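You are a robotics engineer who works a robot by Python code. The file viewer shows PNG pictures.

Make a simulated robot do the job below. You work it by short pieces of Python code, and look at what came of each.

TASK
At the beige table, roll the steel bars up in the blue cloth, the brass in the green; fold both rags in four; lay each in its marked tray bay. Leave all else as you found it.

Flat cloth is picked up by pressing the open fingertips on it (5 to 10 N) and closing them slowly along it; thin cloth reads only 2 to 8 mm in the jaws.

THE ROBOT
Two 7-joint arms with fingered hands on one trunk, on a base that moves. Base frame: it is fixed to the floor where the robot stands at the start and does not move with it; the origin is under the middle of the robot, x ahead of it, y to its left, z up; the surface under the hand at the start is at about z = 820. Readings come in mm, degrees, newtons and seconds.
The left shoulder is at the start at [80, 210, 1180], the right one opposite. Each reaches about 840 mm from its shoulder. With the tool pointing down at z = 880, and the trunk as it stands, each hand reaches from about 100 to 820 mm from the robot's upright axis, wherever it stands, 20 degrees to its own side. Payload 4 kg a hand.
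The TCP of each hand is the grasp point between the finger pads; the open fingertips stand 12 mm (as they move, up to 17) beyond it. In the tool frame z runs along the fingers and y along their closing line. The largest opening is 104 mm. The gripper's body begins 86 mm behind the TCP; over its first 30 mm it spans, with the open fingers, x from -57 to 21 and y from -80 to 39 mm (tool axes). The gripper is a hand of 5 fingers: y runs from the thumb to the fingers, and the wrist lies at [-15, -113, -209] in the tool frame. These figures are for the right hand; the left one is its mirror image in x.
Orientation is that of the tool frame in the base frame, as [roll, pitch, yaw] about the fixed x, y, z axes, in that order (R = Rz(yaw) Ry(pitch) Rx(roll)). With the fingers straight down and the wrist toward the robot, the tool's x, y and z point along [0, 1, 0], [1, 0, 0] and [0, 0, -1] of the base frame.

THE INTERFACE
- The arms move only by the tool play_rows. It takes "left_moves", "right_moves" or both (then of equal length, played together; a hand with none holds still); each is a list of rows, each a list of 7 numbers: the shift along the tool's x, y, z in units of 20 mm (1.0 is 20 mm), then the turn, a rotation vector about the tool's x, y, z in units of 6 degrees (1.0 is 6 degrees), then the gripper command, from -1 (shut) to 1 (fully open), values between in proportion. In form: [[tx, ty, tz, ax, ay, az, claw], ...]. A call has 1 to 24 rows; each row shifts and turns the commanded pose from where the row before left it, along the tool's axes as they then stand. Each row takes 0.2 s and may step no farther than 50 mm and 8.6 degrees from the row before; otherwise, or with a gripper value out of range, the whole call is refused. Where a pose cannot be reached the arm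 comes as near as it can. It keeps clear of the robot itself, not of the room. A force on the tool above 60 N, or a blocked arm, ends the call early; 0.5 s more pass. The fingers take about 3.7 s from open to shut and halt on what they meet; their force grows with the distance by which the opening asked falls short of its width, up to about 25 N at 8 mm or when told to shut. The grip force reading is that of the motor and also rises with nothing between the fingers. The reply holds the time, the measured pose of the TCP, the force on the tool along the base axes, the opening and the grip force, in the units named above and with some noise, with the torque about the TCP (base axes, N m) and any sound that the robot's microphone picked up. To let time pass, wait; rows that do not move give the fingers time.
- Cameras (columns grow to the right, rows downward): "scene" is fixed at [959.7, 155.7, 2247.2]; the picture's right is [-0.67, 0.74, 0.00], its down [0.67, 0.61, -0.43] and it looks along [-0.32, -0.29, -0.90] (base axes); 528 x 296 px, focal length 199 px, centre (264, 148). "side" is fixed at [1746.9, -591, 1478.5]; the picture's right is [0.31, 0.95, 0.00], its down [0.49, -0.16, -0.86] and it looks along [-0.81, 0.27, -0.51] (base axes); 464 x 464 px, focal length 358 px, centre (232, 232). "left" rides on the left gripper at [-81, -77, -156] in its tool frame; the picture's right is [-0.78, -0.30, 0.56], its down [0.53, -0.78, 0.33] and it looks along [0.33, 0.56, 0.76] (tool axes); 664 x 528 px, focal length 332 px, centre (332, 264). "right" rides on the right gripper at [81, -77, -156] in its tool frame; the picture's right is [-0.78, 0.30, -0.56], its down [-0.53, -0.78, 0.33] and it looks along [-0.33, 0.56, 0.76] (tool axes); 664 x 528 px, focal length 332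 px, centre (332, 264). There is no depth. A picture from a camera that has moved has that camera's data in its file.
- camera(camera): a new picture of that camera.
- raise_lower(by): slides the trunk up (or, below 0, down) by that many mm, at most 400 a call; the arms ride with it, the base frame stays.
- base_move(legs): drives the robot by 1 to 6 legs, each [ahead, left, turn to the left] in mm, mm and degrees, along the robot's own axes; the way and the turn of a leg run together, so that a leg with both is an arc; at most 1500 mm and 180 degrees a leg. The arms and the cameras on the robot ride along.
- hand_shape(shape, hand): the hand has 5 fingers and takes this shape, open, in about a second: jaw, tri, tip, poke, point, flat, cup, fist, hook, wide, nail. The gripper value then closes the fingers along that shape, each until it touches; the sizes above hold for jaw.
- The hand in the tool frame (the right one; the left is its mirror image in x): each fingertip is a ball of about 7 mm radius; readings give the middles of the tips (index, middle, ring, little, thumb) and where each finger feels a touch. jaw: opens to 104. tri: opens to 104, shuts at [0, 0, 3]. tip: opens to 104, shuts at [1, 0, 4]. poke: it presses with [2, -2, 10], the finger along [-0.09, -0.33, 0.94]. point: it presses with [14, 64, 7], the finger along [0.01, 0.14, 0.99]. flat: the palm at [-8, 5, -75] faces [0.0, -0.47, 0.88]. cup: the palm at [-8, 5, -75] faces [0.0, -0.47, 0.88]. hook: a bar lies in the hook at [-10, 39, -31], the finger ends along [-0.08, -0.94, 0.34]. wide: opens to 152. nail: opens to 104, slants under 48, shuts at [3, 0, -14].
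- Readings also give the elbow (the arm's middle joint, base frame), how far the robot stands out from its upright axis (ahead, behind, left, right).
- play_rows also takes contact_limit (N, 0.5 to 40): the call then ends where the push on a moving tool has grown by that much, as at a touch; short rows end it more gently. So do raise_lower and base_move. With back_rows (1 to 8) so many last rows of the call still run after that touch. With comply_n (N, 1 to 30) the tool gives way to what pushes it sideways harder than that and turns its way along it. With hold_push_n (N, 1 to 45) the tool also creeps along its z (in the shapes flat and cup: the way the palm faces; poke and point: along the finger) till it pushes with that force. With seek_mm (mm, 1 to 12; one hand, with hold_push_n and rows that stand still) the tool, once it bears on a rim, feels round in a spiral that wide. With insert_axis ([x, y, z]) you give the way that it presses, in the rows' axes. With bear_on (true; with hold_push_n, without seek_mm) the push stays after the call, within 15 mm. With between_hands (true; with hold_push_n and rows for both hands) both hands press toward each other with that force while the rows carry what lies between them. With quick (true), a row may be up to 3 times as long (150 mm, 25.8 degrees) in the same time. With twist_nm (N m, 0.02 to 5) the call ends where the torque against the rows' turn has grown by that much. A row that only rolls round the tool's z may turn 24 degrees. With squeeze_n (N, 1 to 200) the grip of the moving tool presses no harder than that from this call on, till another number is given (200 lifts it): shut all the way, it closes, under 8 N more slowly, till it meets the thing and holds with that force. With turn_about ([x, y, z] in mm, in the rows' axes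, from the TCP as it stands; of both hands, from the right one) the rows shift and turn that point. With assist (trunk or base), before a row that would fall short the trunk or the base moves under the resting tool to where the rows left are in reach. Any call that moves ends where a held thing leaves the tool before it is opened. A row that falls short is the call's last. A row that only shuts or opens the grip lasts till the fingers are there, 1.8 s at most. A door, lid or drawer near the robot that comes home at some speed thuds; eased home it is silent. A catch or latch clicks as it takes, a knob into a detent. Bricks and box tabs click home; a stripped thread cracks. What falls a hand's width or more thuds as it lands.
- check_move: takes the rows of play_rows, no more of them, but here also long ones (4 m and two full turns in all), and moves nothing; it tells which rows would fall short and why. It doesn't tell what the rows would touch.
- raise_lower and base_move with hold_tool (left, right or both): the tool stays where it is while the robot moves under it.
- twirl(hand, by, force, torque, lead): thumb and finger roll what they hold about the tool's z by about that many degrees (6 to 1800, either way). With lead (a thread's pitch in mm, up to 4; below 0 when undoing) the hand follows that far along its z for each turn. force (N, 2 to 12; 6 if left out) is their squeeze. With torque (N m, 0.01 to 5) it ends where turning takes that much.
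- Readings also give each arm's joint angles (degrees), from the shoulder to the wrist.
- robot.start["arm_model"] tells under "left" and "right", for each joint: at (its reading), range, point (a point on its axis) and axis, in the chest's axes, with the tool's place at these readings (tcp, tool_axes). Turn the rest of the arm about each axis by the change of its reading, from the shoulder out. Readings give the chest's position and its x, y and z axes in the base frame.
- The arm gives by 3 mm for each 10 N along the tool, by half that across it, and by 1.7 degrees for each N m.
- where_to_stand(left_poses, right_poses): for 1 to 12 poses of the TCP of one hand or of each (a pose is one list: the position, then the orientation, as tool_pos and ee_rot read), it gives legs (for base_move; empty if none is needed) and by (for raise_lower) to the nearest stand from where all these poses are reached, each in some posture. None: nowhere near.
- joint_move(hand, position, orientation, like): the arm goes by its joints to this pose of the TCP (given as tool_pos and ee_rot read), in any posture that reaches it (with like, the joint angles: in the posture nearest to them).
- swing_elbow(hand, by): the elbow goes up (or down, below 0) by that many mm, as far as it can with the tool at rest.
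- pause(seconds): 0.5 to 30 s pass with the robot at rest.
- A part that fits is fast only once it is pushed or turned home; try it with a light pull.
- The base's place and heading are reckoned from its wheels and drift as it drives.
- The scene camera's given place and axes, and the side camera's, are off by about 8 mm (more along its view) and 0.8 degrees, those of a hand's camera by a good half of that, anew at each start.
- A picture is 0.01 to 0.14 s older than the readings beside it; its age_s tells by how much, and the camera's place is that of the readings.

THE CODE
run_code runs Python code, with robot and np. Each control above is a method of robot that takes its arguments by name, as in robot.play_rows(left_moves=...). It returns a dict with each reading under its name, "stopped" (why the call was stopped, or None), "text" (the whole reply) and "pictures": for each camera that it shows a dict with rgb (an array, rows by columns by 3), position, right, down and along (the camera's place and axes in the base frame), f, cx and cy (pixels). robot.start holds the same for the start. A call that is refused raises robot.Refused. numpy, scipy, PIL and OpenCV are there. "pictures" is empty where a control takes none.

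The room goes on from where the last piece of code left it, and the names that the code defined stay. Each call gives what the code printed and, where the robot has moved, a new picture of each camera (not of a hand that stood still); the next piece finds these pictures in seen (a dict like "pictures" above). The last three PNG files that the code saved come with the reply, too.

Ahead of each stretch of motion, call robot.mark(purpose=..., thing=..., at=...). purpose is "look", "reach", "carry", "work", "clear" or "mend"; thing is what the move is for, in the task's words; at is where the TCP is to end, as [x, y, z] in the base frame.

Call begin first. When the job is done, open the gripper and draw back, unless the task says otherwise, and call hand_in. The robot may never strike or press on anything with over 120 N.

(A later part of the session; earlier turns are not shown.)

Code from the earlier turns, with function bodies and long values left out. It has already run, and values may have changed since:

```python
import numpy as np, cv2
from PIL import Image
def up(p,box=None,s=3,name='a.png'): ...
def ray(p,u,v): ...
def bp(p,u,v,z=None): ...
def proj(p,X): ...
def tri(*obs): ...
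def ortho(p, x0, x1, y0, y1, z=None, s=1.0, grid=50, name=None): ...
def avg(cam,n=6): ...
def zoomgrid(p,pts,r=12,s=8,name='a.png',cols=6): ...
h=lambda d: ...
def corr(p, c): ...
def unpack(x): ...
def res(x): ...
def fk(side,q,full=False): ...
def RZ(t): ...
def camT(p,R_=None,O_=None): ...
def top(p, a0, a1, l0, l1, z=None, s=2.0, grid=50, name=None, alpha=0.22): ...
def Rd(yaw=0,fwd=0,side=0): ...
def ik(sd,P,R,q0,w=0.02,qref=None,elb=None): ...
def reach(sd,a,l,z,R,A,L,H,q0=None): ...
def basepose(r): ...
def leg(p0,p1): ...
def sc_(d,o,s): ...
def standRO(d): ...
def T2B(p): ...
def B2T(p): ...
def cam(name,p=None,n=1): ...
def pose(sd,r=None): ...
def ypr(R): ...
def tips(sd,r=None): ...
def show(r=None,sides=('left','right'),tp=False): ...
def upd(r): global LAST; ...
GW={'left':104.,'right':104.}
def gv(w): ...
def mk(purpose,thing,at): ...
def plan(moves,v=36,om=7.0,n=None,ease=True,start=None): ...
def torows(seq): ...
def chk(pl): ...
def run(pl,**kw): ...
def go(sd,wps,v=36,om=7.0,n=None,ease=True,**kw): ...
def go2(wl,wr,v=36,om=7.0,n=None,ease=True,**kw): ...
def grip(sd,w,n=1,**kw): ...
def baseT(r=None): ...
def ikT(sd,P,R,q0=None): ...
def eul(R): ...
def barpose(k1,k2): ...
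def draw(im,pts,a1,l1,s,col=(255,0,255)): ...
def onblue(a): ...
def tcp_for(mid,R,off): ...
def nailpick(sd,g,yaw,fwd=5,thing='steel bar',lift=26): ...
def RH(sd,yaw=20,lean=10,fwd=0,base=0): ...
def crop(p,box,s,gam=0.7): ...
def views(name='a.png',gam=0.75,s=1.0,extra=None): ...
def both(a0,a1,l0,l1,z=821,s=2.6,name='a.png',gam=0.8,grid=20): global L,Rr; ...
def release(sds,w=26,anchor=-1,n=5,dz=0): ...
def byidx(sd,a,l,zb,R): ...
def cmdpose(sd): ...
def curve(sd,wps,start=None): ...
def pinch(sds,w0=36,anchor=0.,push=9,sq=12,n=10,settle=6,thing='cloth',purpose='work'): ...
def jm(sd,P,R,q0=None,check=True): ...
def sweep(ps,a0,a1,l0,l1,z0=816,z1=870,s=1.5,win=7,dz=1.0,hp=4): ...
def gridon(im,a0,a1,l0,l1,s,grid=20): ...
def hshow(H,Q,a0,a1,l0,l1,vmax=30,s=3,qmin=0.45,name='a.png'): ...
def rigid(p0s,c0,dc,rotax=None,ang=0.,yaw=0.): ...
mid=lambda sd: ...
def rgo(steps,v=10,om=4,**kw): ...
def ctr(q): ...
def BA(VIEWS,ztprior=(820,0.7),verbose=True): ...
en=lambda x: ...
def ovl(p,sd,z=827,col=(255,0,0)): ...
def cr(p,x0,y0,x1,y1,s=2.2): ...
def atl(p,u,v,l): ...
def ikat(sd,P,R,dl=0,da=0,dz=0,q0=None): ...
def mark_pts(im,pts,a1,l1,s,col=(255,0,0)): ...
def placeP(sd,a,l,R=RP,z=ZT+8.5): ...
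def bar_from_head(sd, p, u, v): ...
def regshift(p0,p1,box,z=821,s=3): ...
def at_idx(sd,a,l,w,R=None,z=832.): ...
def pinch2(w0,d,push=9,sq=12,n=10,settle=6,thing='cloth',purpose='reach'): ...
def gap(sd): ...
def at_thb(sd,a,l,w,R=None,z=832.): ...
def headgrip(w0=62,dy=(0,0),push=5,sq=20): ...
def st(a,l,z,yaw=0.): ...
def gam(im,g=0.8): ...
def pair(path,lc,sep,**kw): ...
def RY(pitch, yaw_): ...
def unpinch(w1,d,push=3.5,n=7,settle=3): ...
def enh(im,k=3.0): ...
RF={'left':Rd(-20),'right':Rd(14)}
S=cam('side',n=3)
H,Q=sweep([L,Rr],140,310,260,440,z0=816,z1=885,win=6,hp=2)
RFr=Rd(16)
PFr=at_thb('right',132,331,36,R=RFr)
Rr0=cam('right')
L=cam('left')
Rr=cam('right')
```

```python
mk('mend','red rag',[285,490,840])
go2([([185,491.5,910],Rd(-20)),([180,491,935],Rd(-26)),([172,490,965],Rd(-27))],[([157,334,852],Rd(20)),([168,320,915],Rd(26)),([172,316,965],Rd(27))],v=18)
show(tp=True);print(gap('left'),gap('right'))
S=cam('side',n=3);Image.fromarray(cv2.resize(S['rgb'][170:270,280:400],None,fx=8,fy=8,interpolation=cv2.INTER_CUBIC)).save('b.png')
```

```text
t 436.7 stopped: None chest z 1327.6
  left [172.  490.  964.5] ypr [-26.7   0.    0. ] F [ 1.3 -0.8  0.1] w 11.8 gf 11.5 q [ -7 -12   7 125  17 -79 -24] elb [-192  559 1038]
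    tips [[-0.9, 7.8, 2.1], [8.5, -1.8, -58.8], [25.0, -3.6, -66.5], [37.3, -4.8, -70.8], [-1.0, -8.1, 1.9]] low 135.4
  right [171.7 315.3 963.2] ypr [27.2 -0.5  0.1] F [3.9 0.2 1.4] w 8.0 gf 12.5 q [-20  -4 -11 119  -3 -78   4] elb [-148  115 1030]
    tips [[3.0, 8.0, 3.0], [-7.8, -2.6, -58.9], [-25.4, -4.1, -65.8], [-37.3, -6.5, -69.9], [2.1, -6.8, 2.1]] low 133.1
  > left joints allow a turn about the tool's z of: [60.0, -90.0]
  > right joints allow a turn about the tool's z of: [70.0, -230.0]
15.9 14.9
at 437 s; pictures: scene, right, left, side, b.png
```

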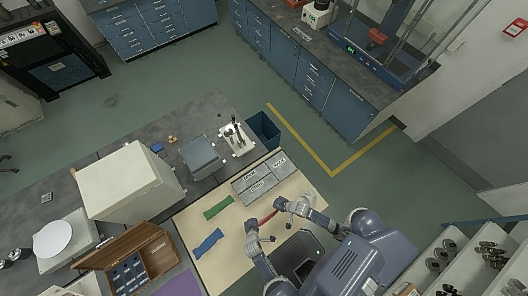

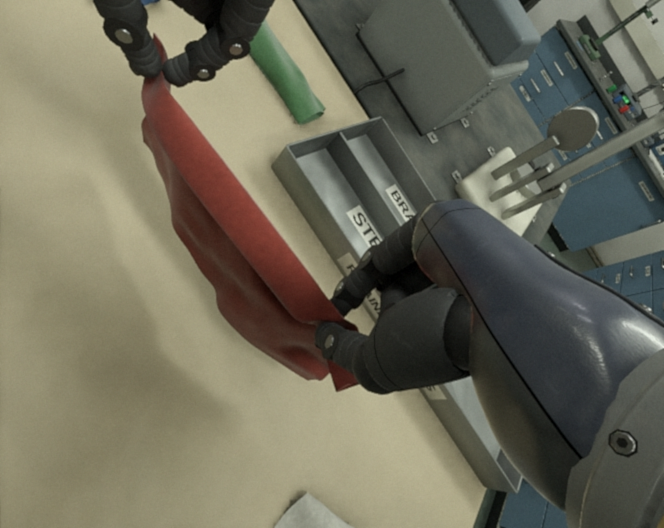

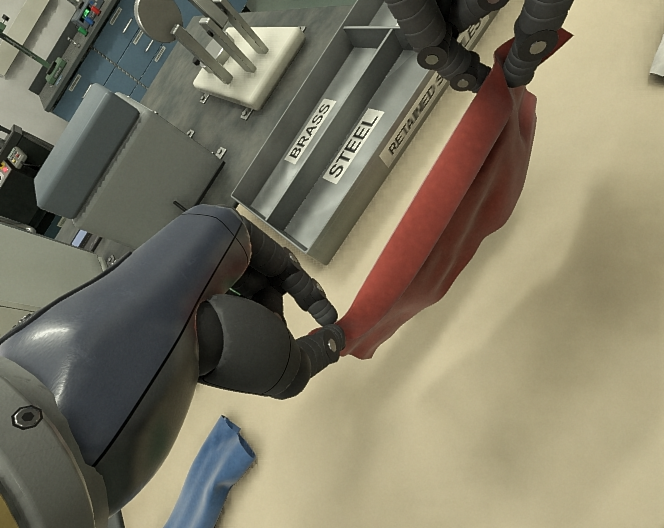

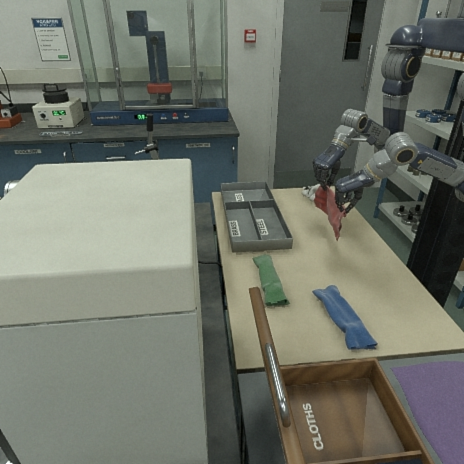

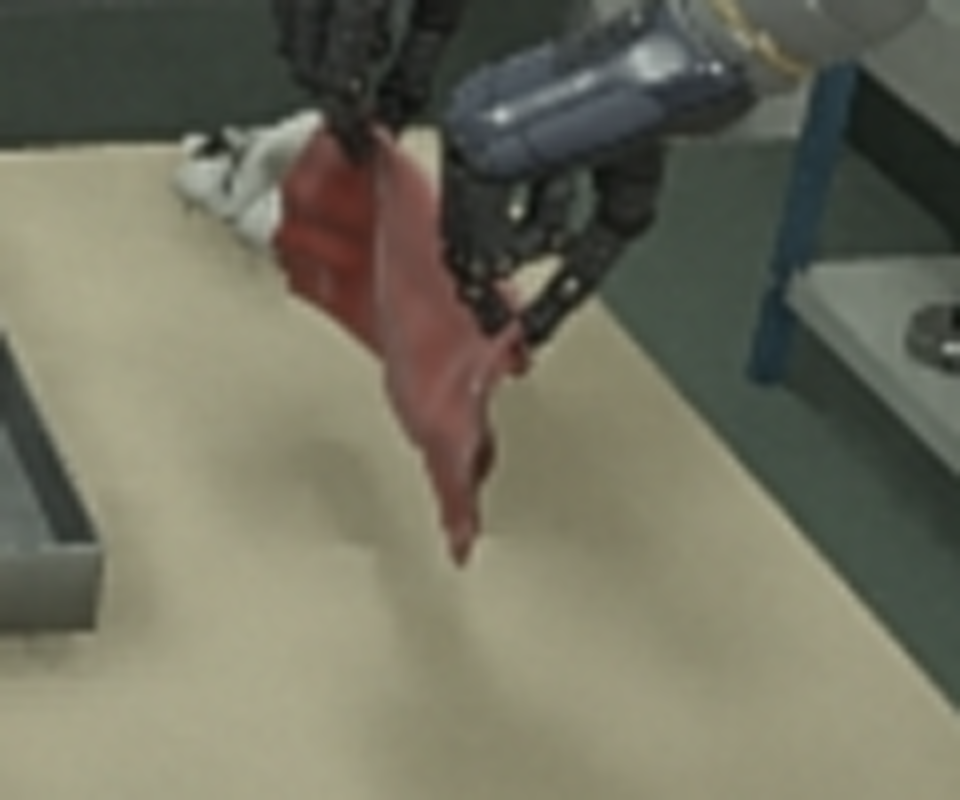

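```python
RL_=Rd(-27);RR_=Rd(27)
mk('mend','red rag',[168,477,840])
pair([(235,968,396),(290,950),(284,926),(250,893),(205,862),(166,843)],390,174,v=16)
show();print(gap('left'),gap('right'))
mk('clear','red rag',[160,490,900])
release(['left','right'],w=28,anchor=-1,n=3,dz=2)
pl_=pose('left')[0];pr_=pose('right')[0]
go2([(pl_+[-6,2,18],RL_,32),(pl_+[0,14,62],Rd(-32),36)],[(pr_+[-6,-2,18],RR_,32),(pr_+[0,-14,62],Rd(32),36)],v=16)
L=cam('left',n=6);Rr=cam('right',n=6)
Image.fromarray(np.vstack([enh(gam(top(X,130,300,245,525,z=823,s=4,grid=20)),2) for X in(L,Rr)])).save('a.png')
S=cam('side',n=3);Image.fromarray(cv2.resize(S['rgb'][180:280,270:390],None,fx=8,fy=8,interpolation=cv2.INTER_CUBIC)).save('b.png')
```

```text
t 441.4 stopped: None chest z 1327.6
  left [166.5 477.3 843.8] ypr [-27.2  -0.    0. ] F [0.9 1.3 1.7] w 11.8 gf 11.9 q [ -9 -19   4 106  18 -53 -28] elb [-229  569 1051]
  right [165.4 303.6 843.5] ypr [26.8 -0.   0. ] F [0.4 0.9 0.6] w 8.0 gf 12.7 q [-17 -14 -10 102  -3 -52   1] elb [-197  101 1041]
  > left joints allow a turn about the tool's z of: [110.0, -120.0]
  > right joints allow a turn about the tool's z of: [110.0, -210.0]
15.9 14.9
at 444 s; pictures: scene, right, left, side, a.png, b.png
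```

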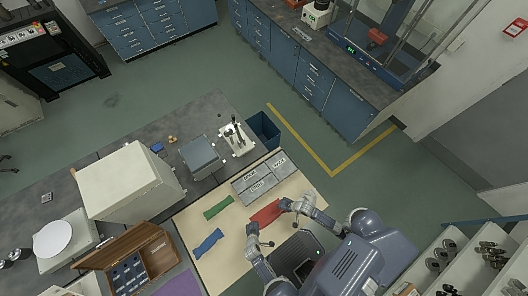

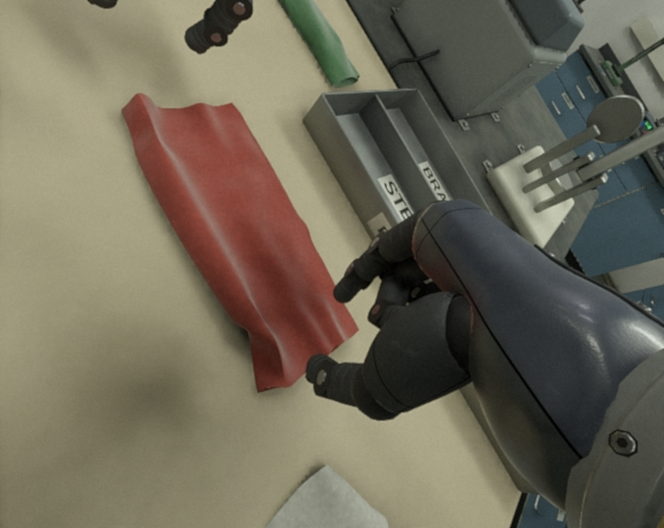

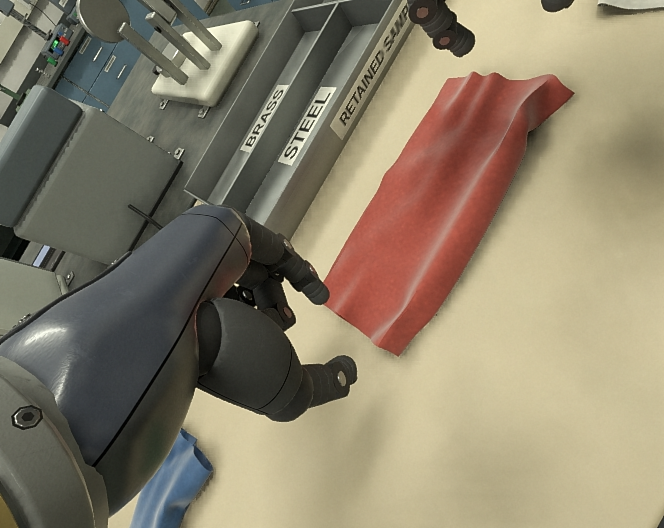

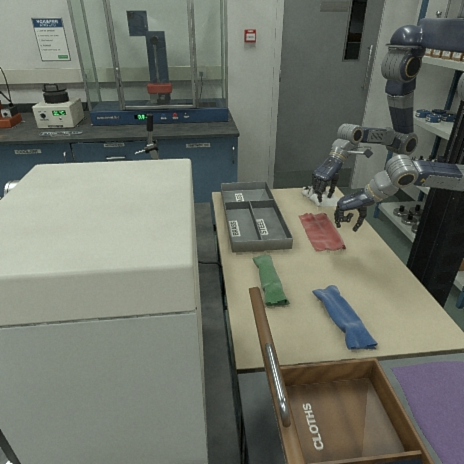

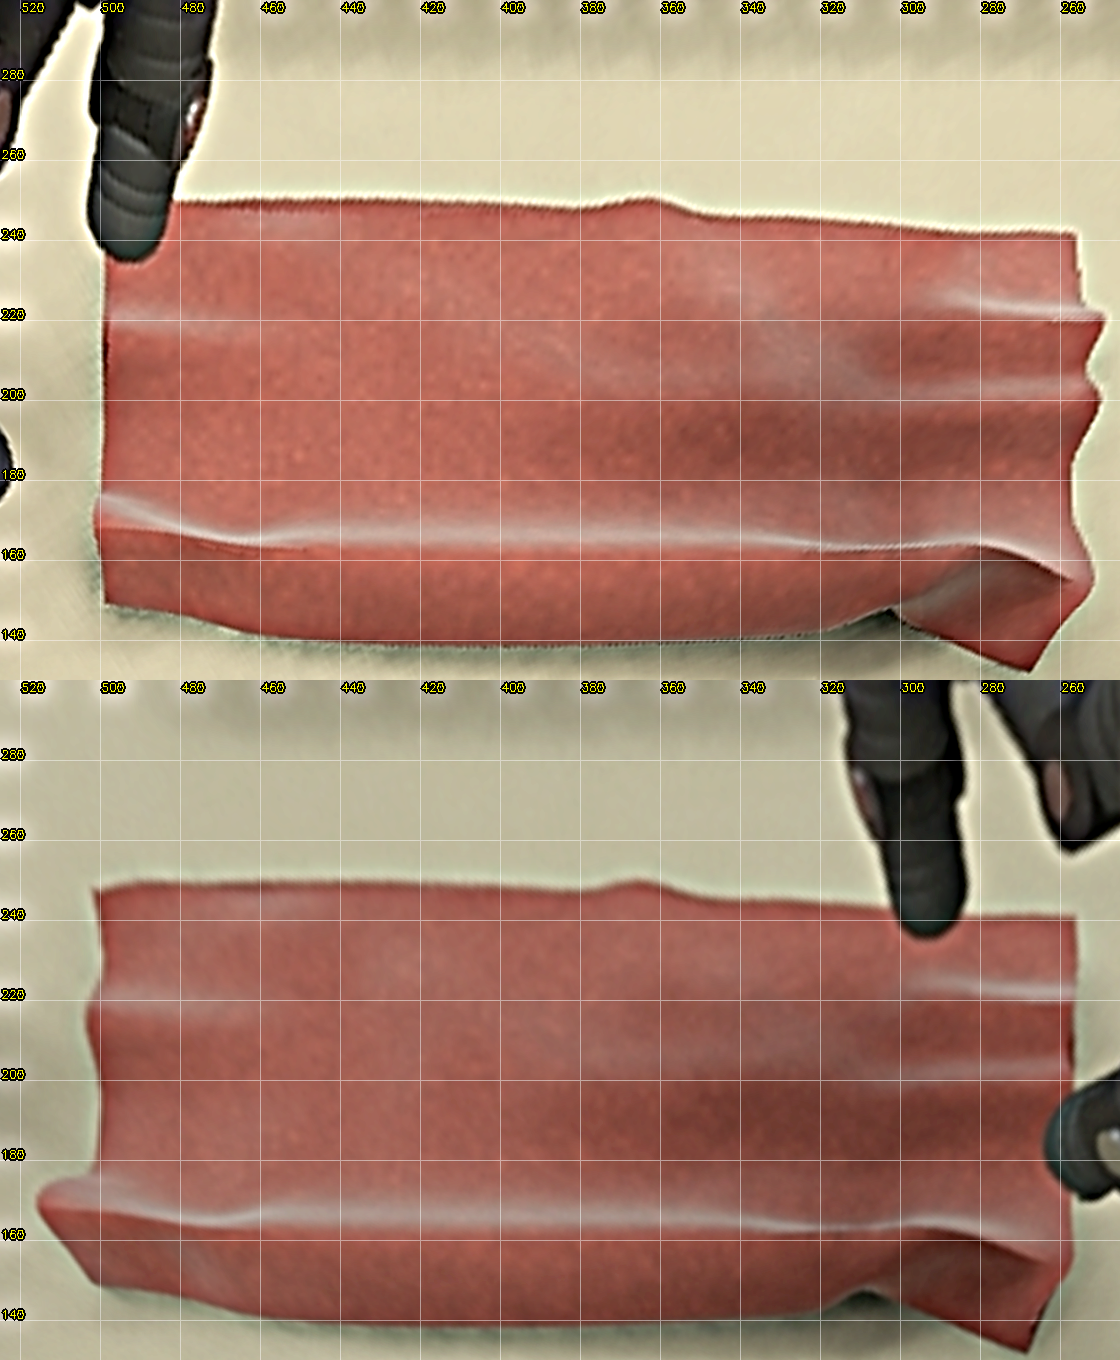

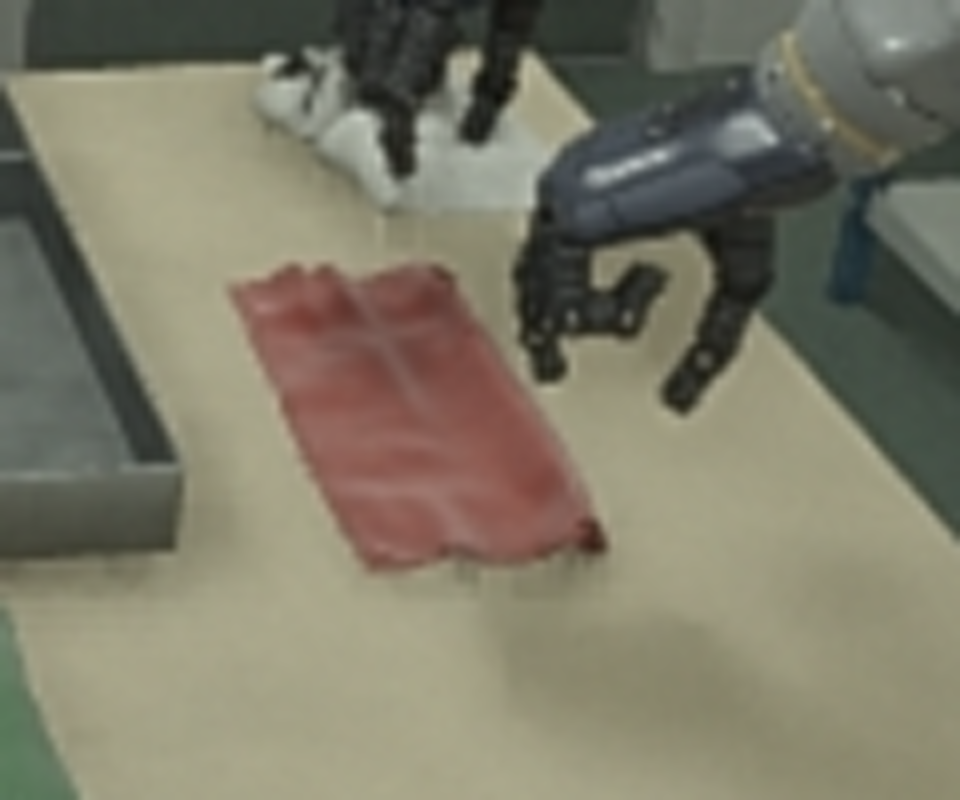

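```python
Image.fromarray(np.vstack([enh(gam(top(X,205,265,245,515,z=823,s=5,grid=0)),5) for X in(L,Rr)])).save('a.png')
RQ={'left':Rd(-90),'right':Rd(90,0,5)}
PQ={'left':np.array([150,378,832.]),'right':np.array([240,378,832.])}
print(RQ['right'][:,2])
pl=plan({'left':[([148,440,895],Rd(-66),40),(PQ['left']+[0,0,36],RQ['left'],40)],'right':[([232,320,895],Rd(66,0,3),40),(PQ['right']+[0,0,36],RQ['right'],40)]},v=24,om=7);chk(pl)
```

```text
[-8.71557427e-02  5.33675007e-18 -9.96194698e-01]
check(10 rows): every row is in reach
left fingertips at the last pose, as now bent (base frame): [[818.0, 105.0, 864.0], [843.0, 90.0, 915.0], [843.0, 74.0, 923.0], [841.0, 62.0, 930.0], [866.0, 95.0, 865.0]]
right fingertips at the last pose, as now bent (base frame): [[847.0, 7.0, 864.0], [816.0, -1.0, 914.0], [809.0, -16.0, 920.0], [805.0, -28.0, 926.0], [798.0, 17.0, 865.0]]
at 444 s; pictures: scene, side, a.png
```

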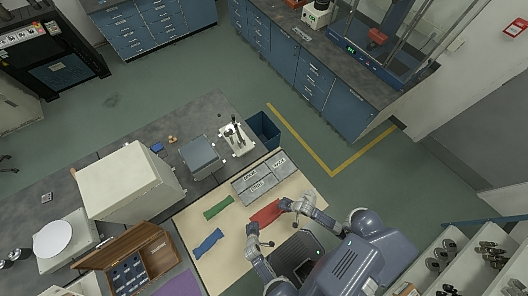

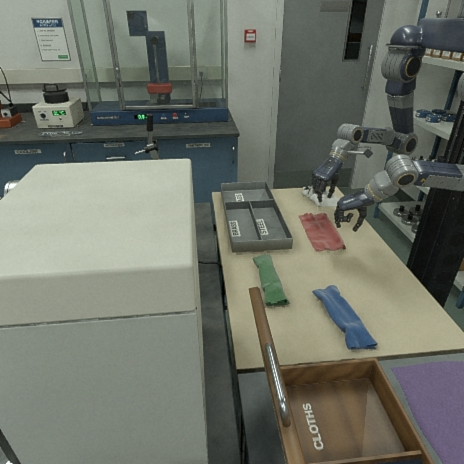

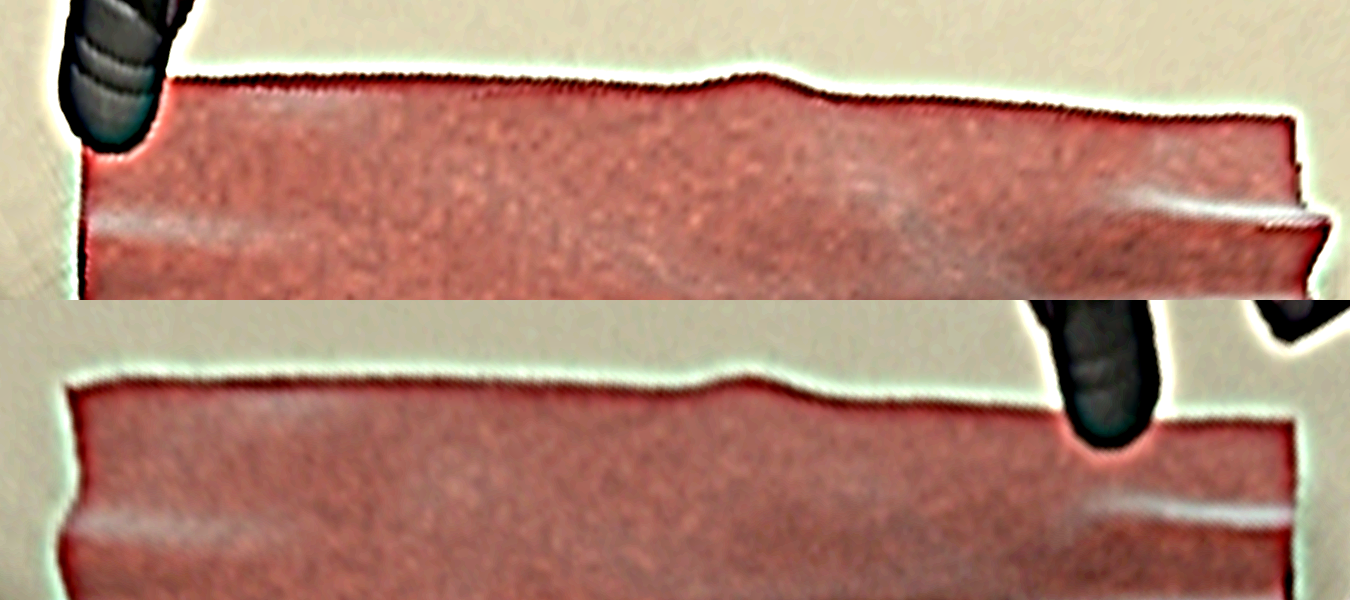

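```python
PQ={'left':np.array([148.5,378.5,832.]),'right':np.array([238,378,832.])}
mk('reach','red rag',PQ['left'])
pl=plan({'left':[([146,440,895],Rd(-66),40),(PQ['left']+[0,0,30],RQ['left'],40)],'right':[([232,320,895],Rd(66,0,3),40),(PQ['right']+[0,0,30],RQ['right'],40)]},v=24,om=7)
run(pl);show(tp=True)
for sd in PQ: print(sd,tips(sd)[[0,4]].round(1))
L=cam('left',n=3);Rr=cam('right',n=3)
Image.fromarray(np.vstack([enh(gam(top(X,120,280,245,525,z=823,s=4,grid=20)),2) for X in(L,Rr)])).save('a.png')
```

```text
t 447.3 stopped: None chest z 1327.6
  left [148.4 379.3 861.3] ypr [-90.1  -0.2  -0.2] F [-0.9  1.4  1.1] w 40.0 gf 0.0 q [-20   1   8  94  36 -87 -77] elb [-128  554 1028]
    tips [[0.1, 26.4, 4.0], [9.1, -3.8, -47.7], [24.7, -7.2, -55.3], [37.2, -7.5, -61.4], [-0.1, -28.6, 2.8]] low 30.2
  right [237.5 377.8 861.6] ypr [90.  -0.2  5. ] F [ 0.3 -2.2  1.4] w 38.7 gf 0.1 q [-17  24  -4  67  38 -82 -70] elb [ -13  161 1046]
    tips [[0.5, 27.2, 3.9], [-9.3, -4.4, -47.1], [-24.8, -7.6, -54.9], [-35.2, -8.9, -61.4], [0.2, -27.4, 2.4]] low 30.7
  > left joints allow a turn about the tool's z of: [80.0, -150.0]
  > right joints allow a turn about the tool's z of: [100.0, -80.0]
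left [[148.5 352.9 857.2]
 [148.3 407.9 858.6]]
right [[236.7 404.9 857.7]
 [237.1 350.3 859.3]]
at 447 s; pictures: scene, right, left, side, a.png
```

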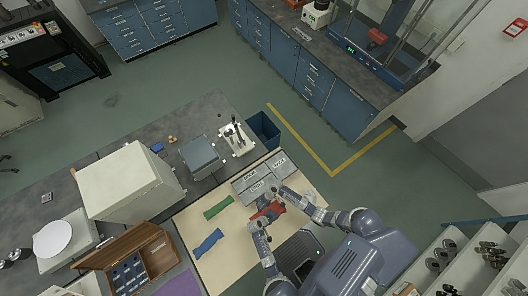

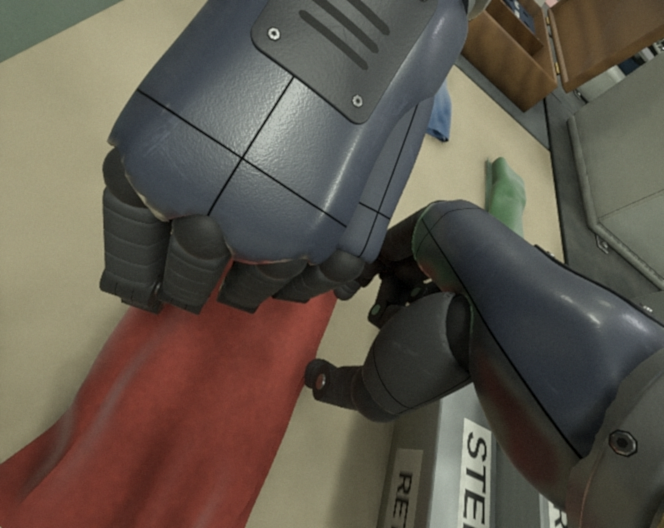

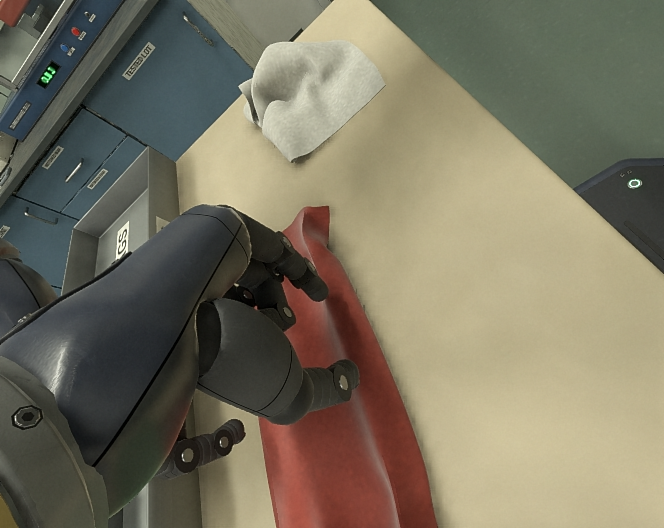

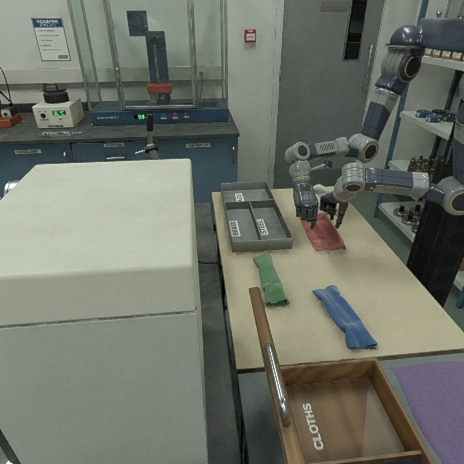

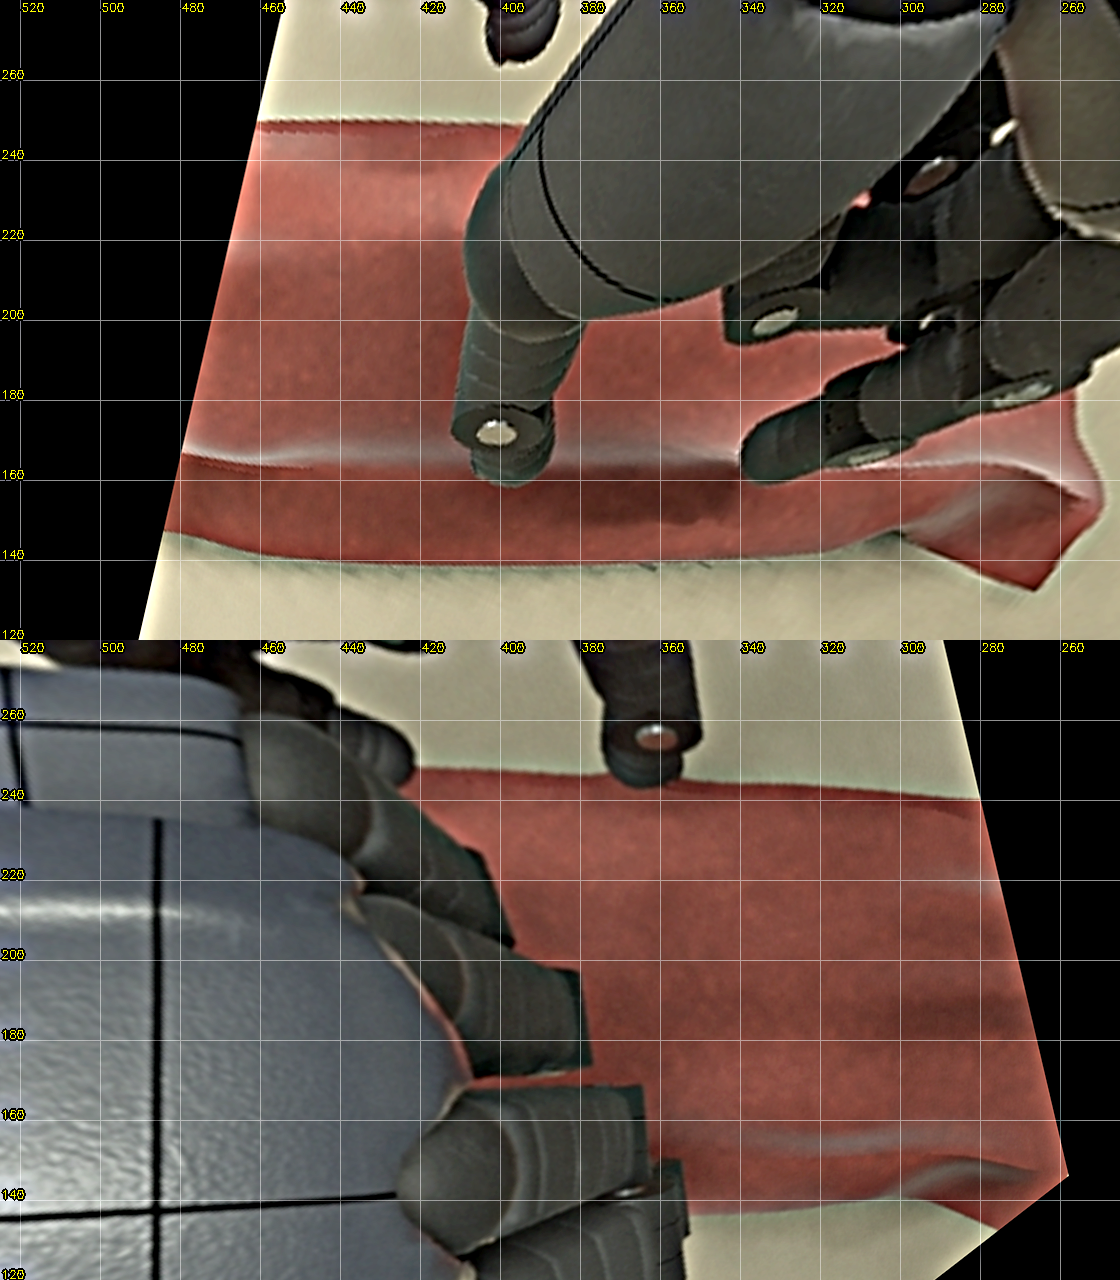

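```python
go2([(PQ['left']+[0,0,1],RQ['left'],40)],[(PQ['right']+[0,0,1],RQ['right'],40)],v=12)
pinch2({'left':40,'right':40},{'left':np.zeros(3),'right':np.zeros(3)},push=11,n=11,settle=6,thing='red rag')
L=cam('left',n=2);Rr=cam('right',n=2)
Image.fromarray(np.vstack([enh(gam(top(X,120,280,245,525,z=823,s=4,grid=20)),2) for X in(L,Rr)])).save('a.png')
S=cam('side',n=3);Image.fromarray(cv2.resize(S['rgb'][180:280,270:390],None,fx=8,fy=8,interpolation=cv2.INTER_CUBIC)).save('b.png')
```

```text
t 454.3 stopped: None chest z 1327.6
  left [149. 378. 831.] ypr [-90.    0.4   0.4] F [ 0.3  0.3 11. ] w 10.6 gf 12.2 q [-20   0   8  88  37 -81 -82] elb [-132  556 1028]
    tips [[-2.0, 7.9, 2.2], [7.7, -3.2, -58.3], [25.0, -4.2, -65.0], [36.7, -5.5, -70.6], [-0.2, -7.9, 1.4]] low 1.8
  right [239.  379.2 830.5] ypr [89.9  0.6  4.6] F [ 1.1 -1.5 10.6] w 15.4 gf 11.8 q [-17  24  -3  60  39 -77 -75] elb [ -13  161 1046]
    tips [[2.4, 9.2, 1.8], [-8.1, -2.1, -59.5], [-24.8, -4.0, -65.6], [-37.5, -4.9, -71.3], [1.2, -6.0, 0.0]] low 2.0
  > left_mean force: [0.44, -0.35, 10.2]
  > left_touch: [-, -, -, -, [-4.0, -9.6, 10.8]]
  > right_mean force: [-1.62, -1.2, 10.26]
  > left joints allow a turn about the tool's z of: [80.0, -160.0]
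  > right joints allow a turn about the tool's z of: [100.0, -60.0]
left [[147.  370.1 828.8]
 [148.8 385.9 829.5]] gap 15.9
right [[236.5 388.4 829. ]
 [237.8 373.2 830.5]] gap 15.4
at 454 s; pictures: scene, right, left, side, a.png, b.png
```

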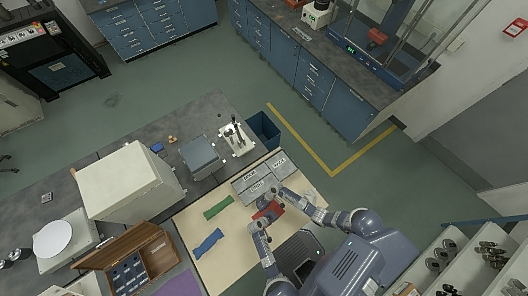

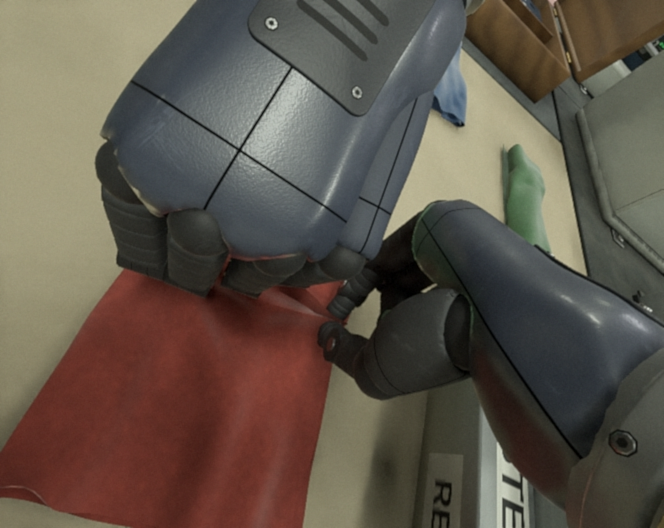

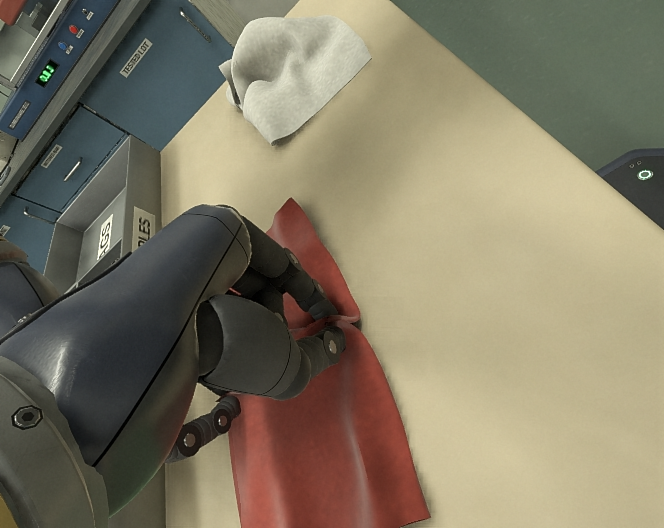

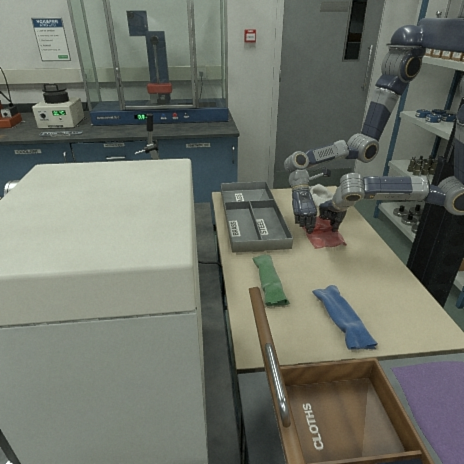

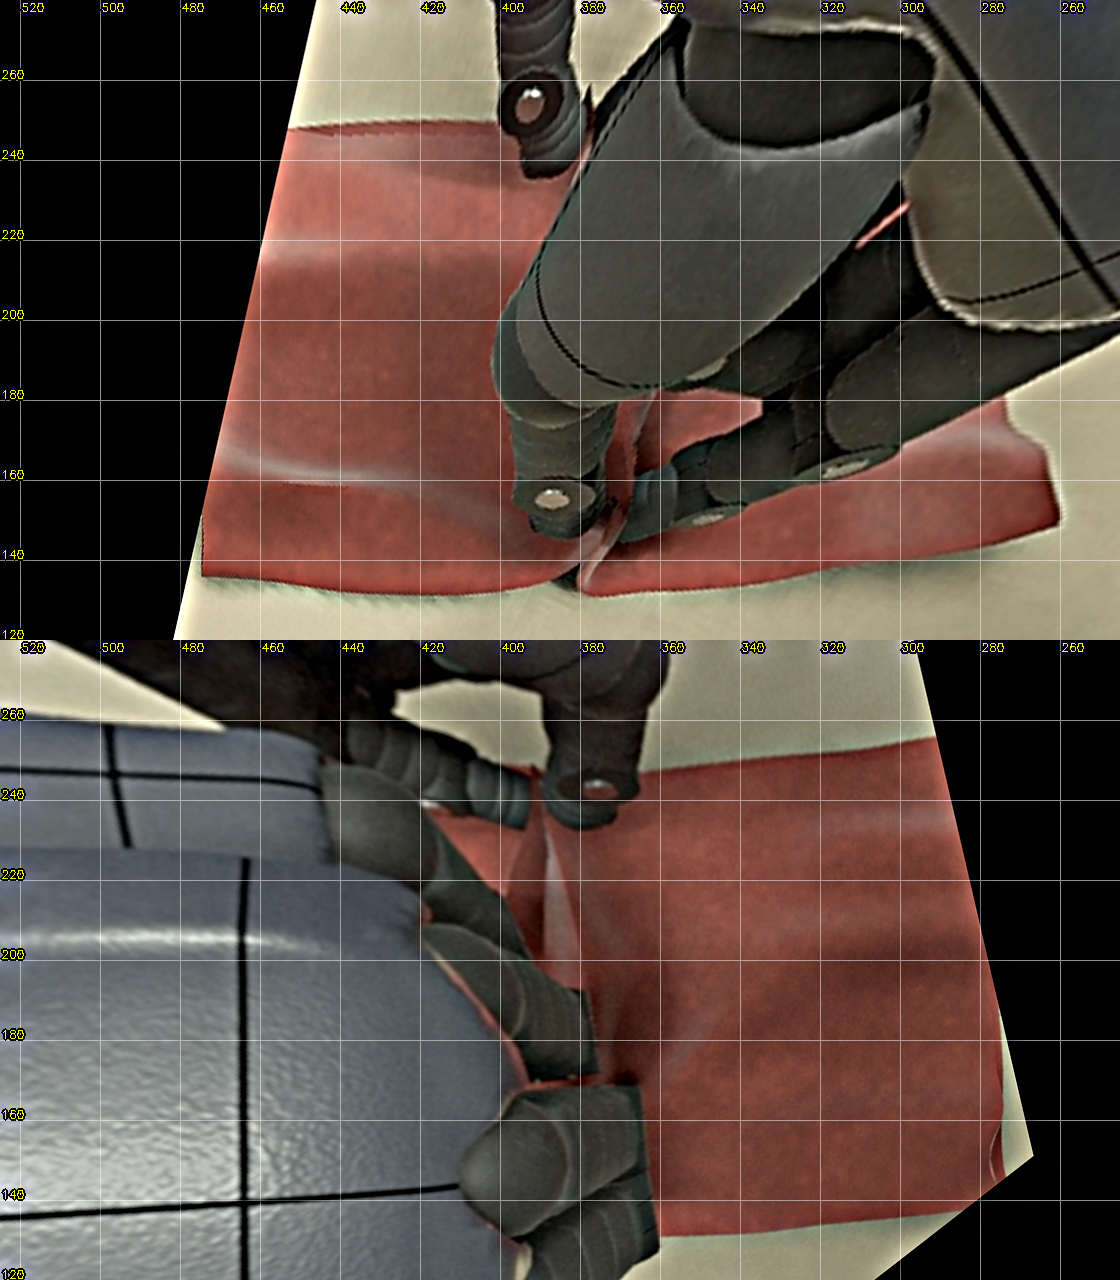

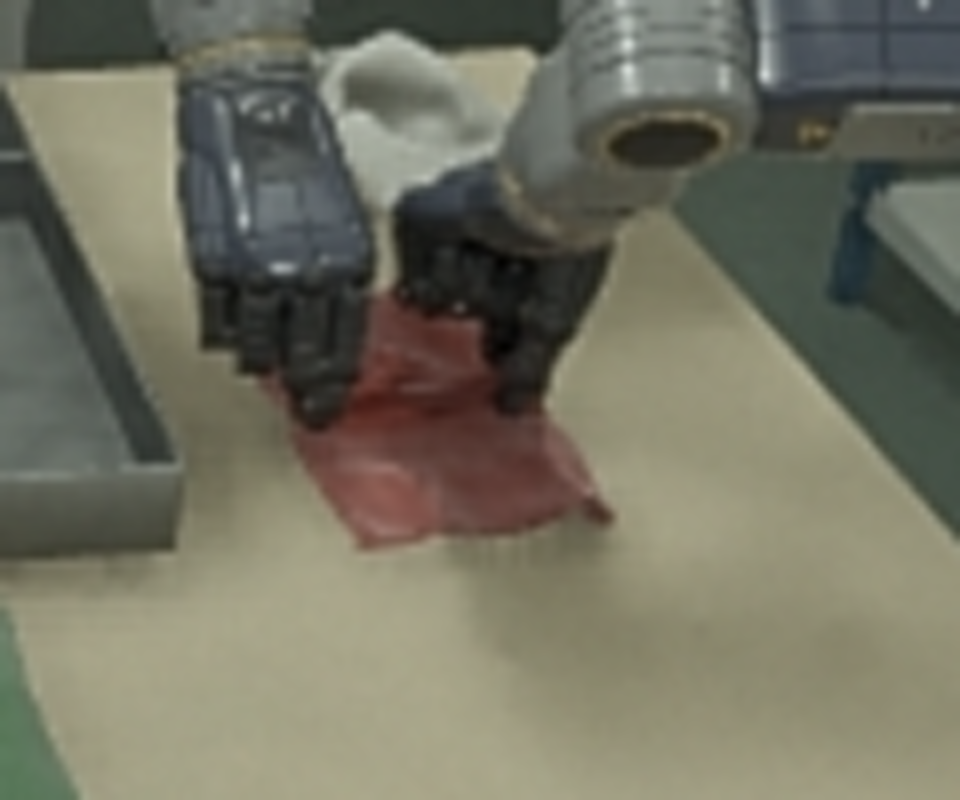

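```python
pl_=pose('left')[0];pr_=pose('right')[0]
mk('work','red rag',[195,215,842])
go2([([149,378.5,846],RQ['left']),([150,378.5,900],),([154,372,962],)],[([239,379,846],RQ['right']),([240,379,900],),([244,372,962],)],v=15)
show(tp=True);print(gap('left'),gap('right'))
S=cam('side',n=3);Image.fromarray(cv2.resize(S['rgb'][170:270,270:390],None,fx=8,fy=8,interpolation=cv2.INTER_CUBIC)).save('b.png')
```

```text
t 457.0 stopped: None chest z 1327.6
  left [153.5 372.5 960.3] ypr [-90.   -0.3  -0.5] F [ 0.6 -0.2  0.4] w 9.6 gf 11.9 q [ -20    8    7  106   36 -103  -65] elb [ -91  541 1028]
    tips [[-2.5, 6.7, 2.1], [7.7, -3.2, -58.3], [25.0, -4.2, -65.0], [36.7, -5.5, -70.6], [0.7, -6.9, 1.2]] low 131.2
  right [243.8 371.8 960.5] ypr [90.3 -0.4  5.5] F [ 1.6 -1.1 -1.2] w 15.0 gf 11.3 q [-16  30  -4  78  38 -97 -61] elb [  14  165 1057]
    tips [[2.4, 9.2, 1.8], [-8.1, -2.1, -59.5], [-24.8, -4.0, -65.6], [-37.5, -4.9, -71.3], [1.2, -6.0, 0.0]] low 131.9
  > left joints allow a turn about the tool's z of: [80.0, -130.0]
  > right joints allow a turn about the tool's z of: [100.0, -130.0]
14.0 15.4
at 457 s; pictures: scene, right, left, side, b.png
```

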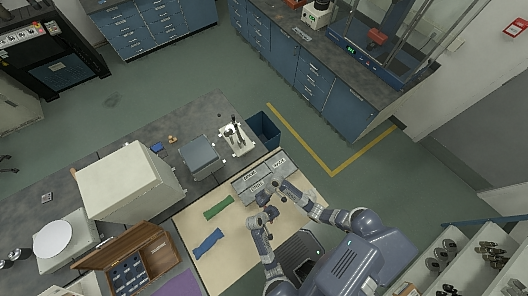

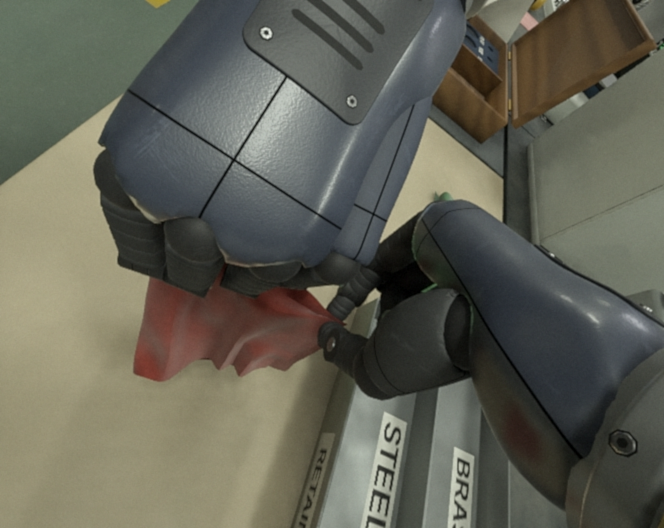

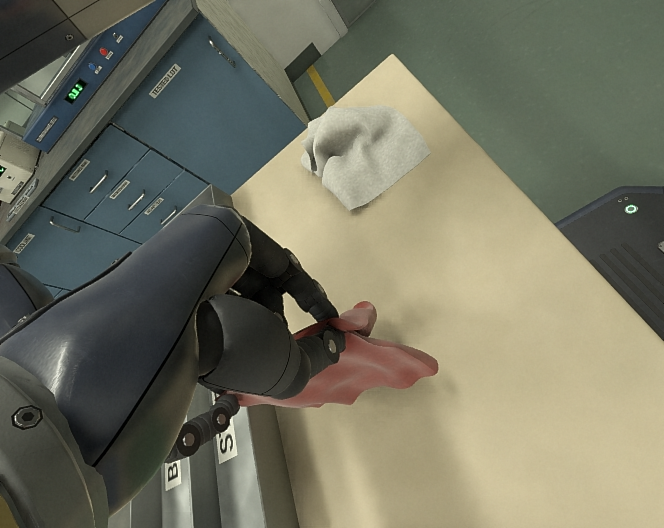

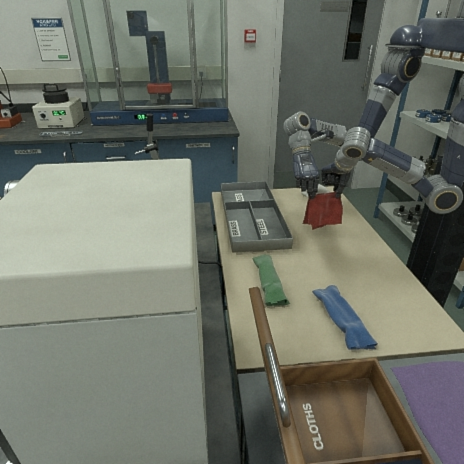

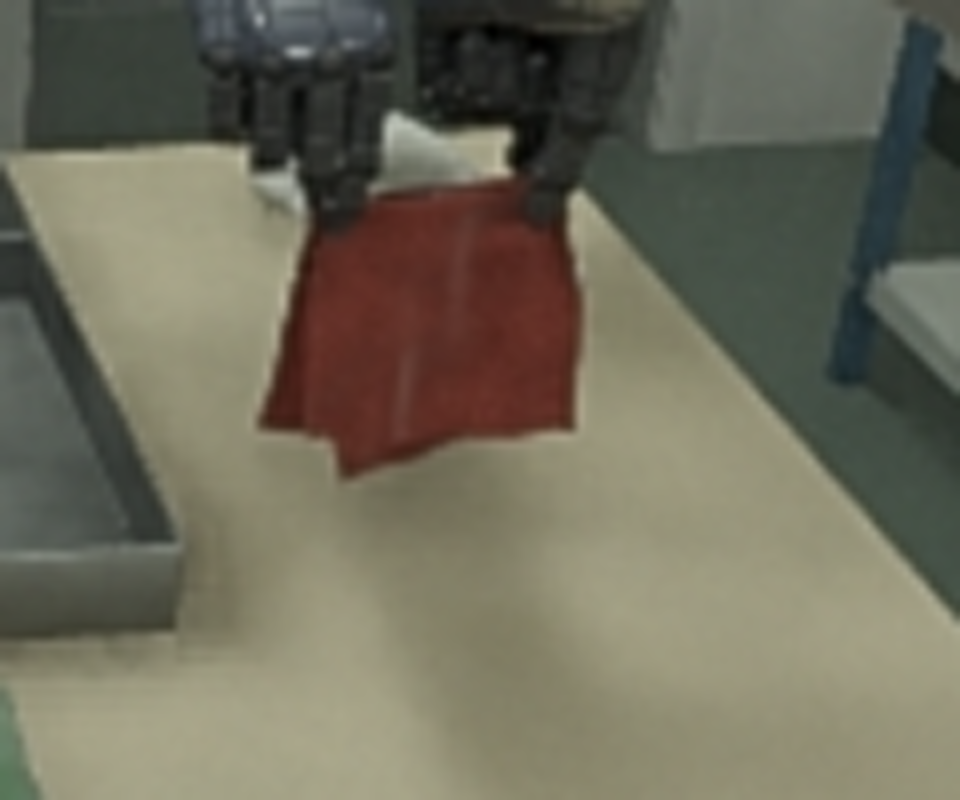

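```python
def duo(path,**kw):
    return go2([([a,l,z],RQ['left']) for a,l,z in path],[([a+90,l,z],RQ['right']) for a,l,z in path],**kw)
mk('work','red rag',[186,214,842])
duo([(180,372,950),(186,345,932),(186,308,914),(186,265,886),(186,232,858),(186,214,843)],v=14)
show();print(gap('left'),gap('right'))
S=cam('side',n=3);Image.fromarray(cv2.resize(S['rgb'][170:270,260:380],None,fx=8,fy=8,interpolation=cv2.INTER_CUBIC)).save('b.png')
```

```text
t 461.9 stopped: None chest z 1327.7
  left [185.9 213.5 843.5] ypr [-90.1  -0.1   0.4] F [1.2 1.1 1.6] w 9.6 gf 11.7 q [-34  20  -2  70  32 -68 -60] elb [ -44  506 1038]
  right [276.5 215.3 842.8] ypr [89.9  0.1  5. ] F [ 0.4 -0.5 -0.7] w 15.0 gf 11.6 q [  4  27   0  59  37 -93 -93] elb [   8  123 1052]
  > left joints allow a turn about the tool's z of: [80.0, -100.0]
  > right joints allow a turn about the tool's z of: [100.0, -90.0]
14.0 15.4
at 462 s; pictures: scene, right, left, side, b.png
```

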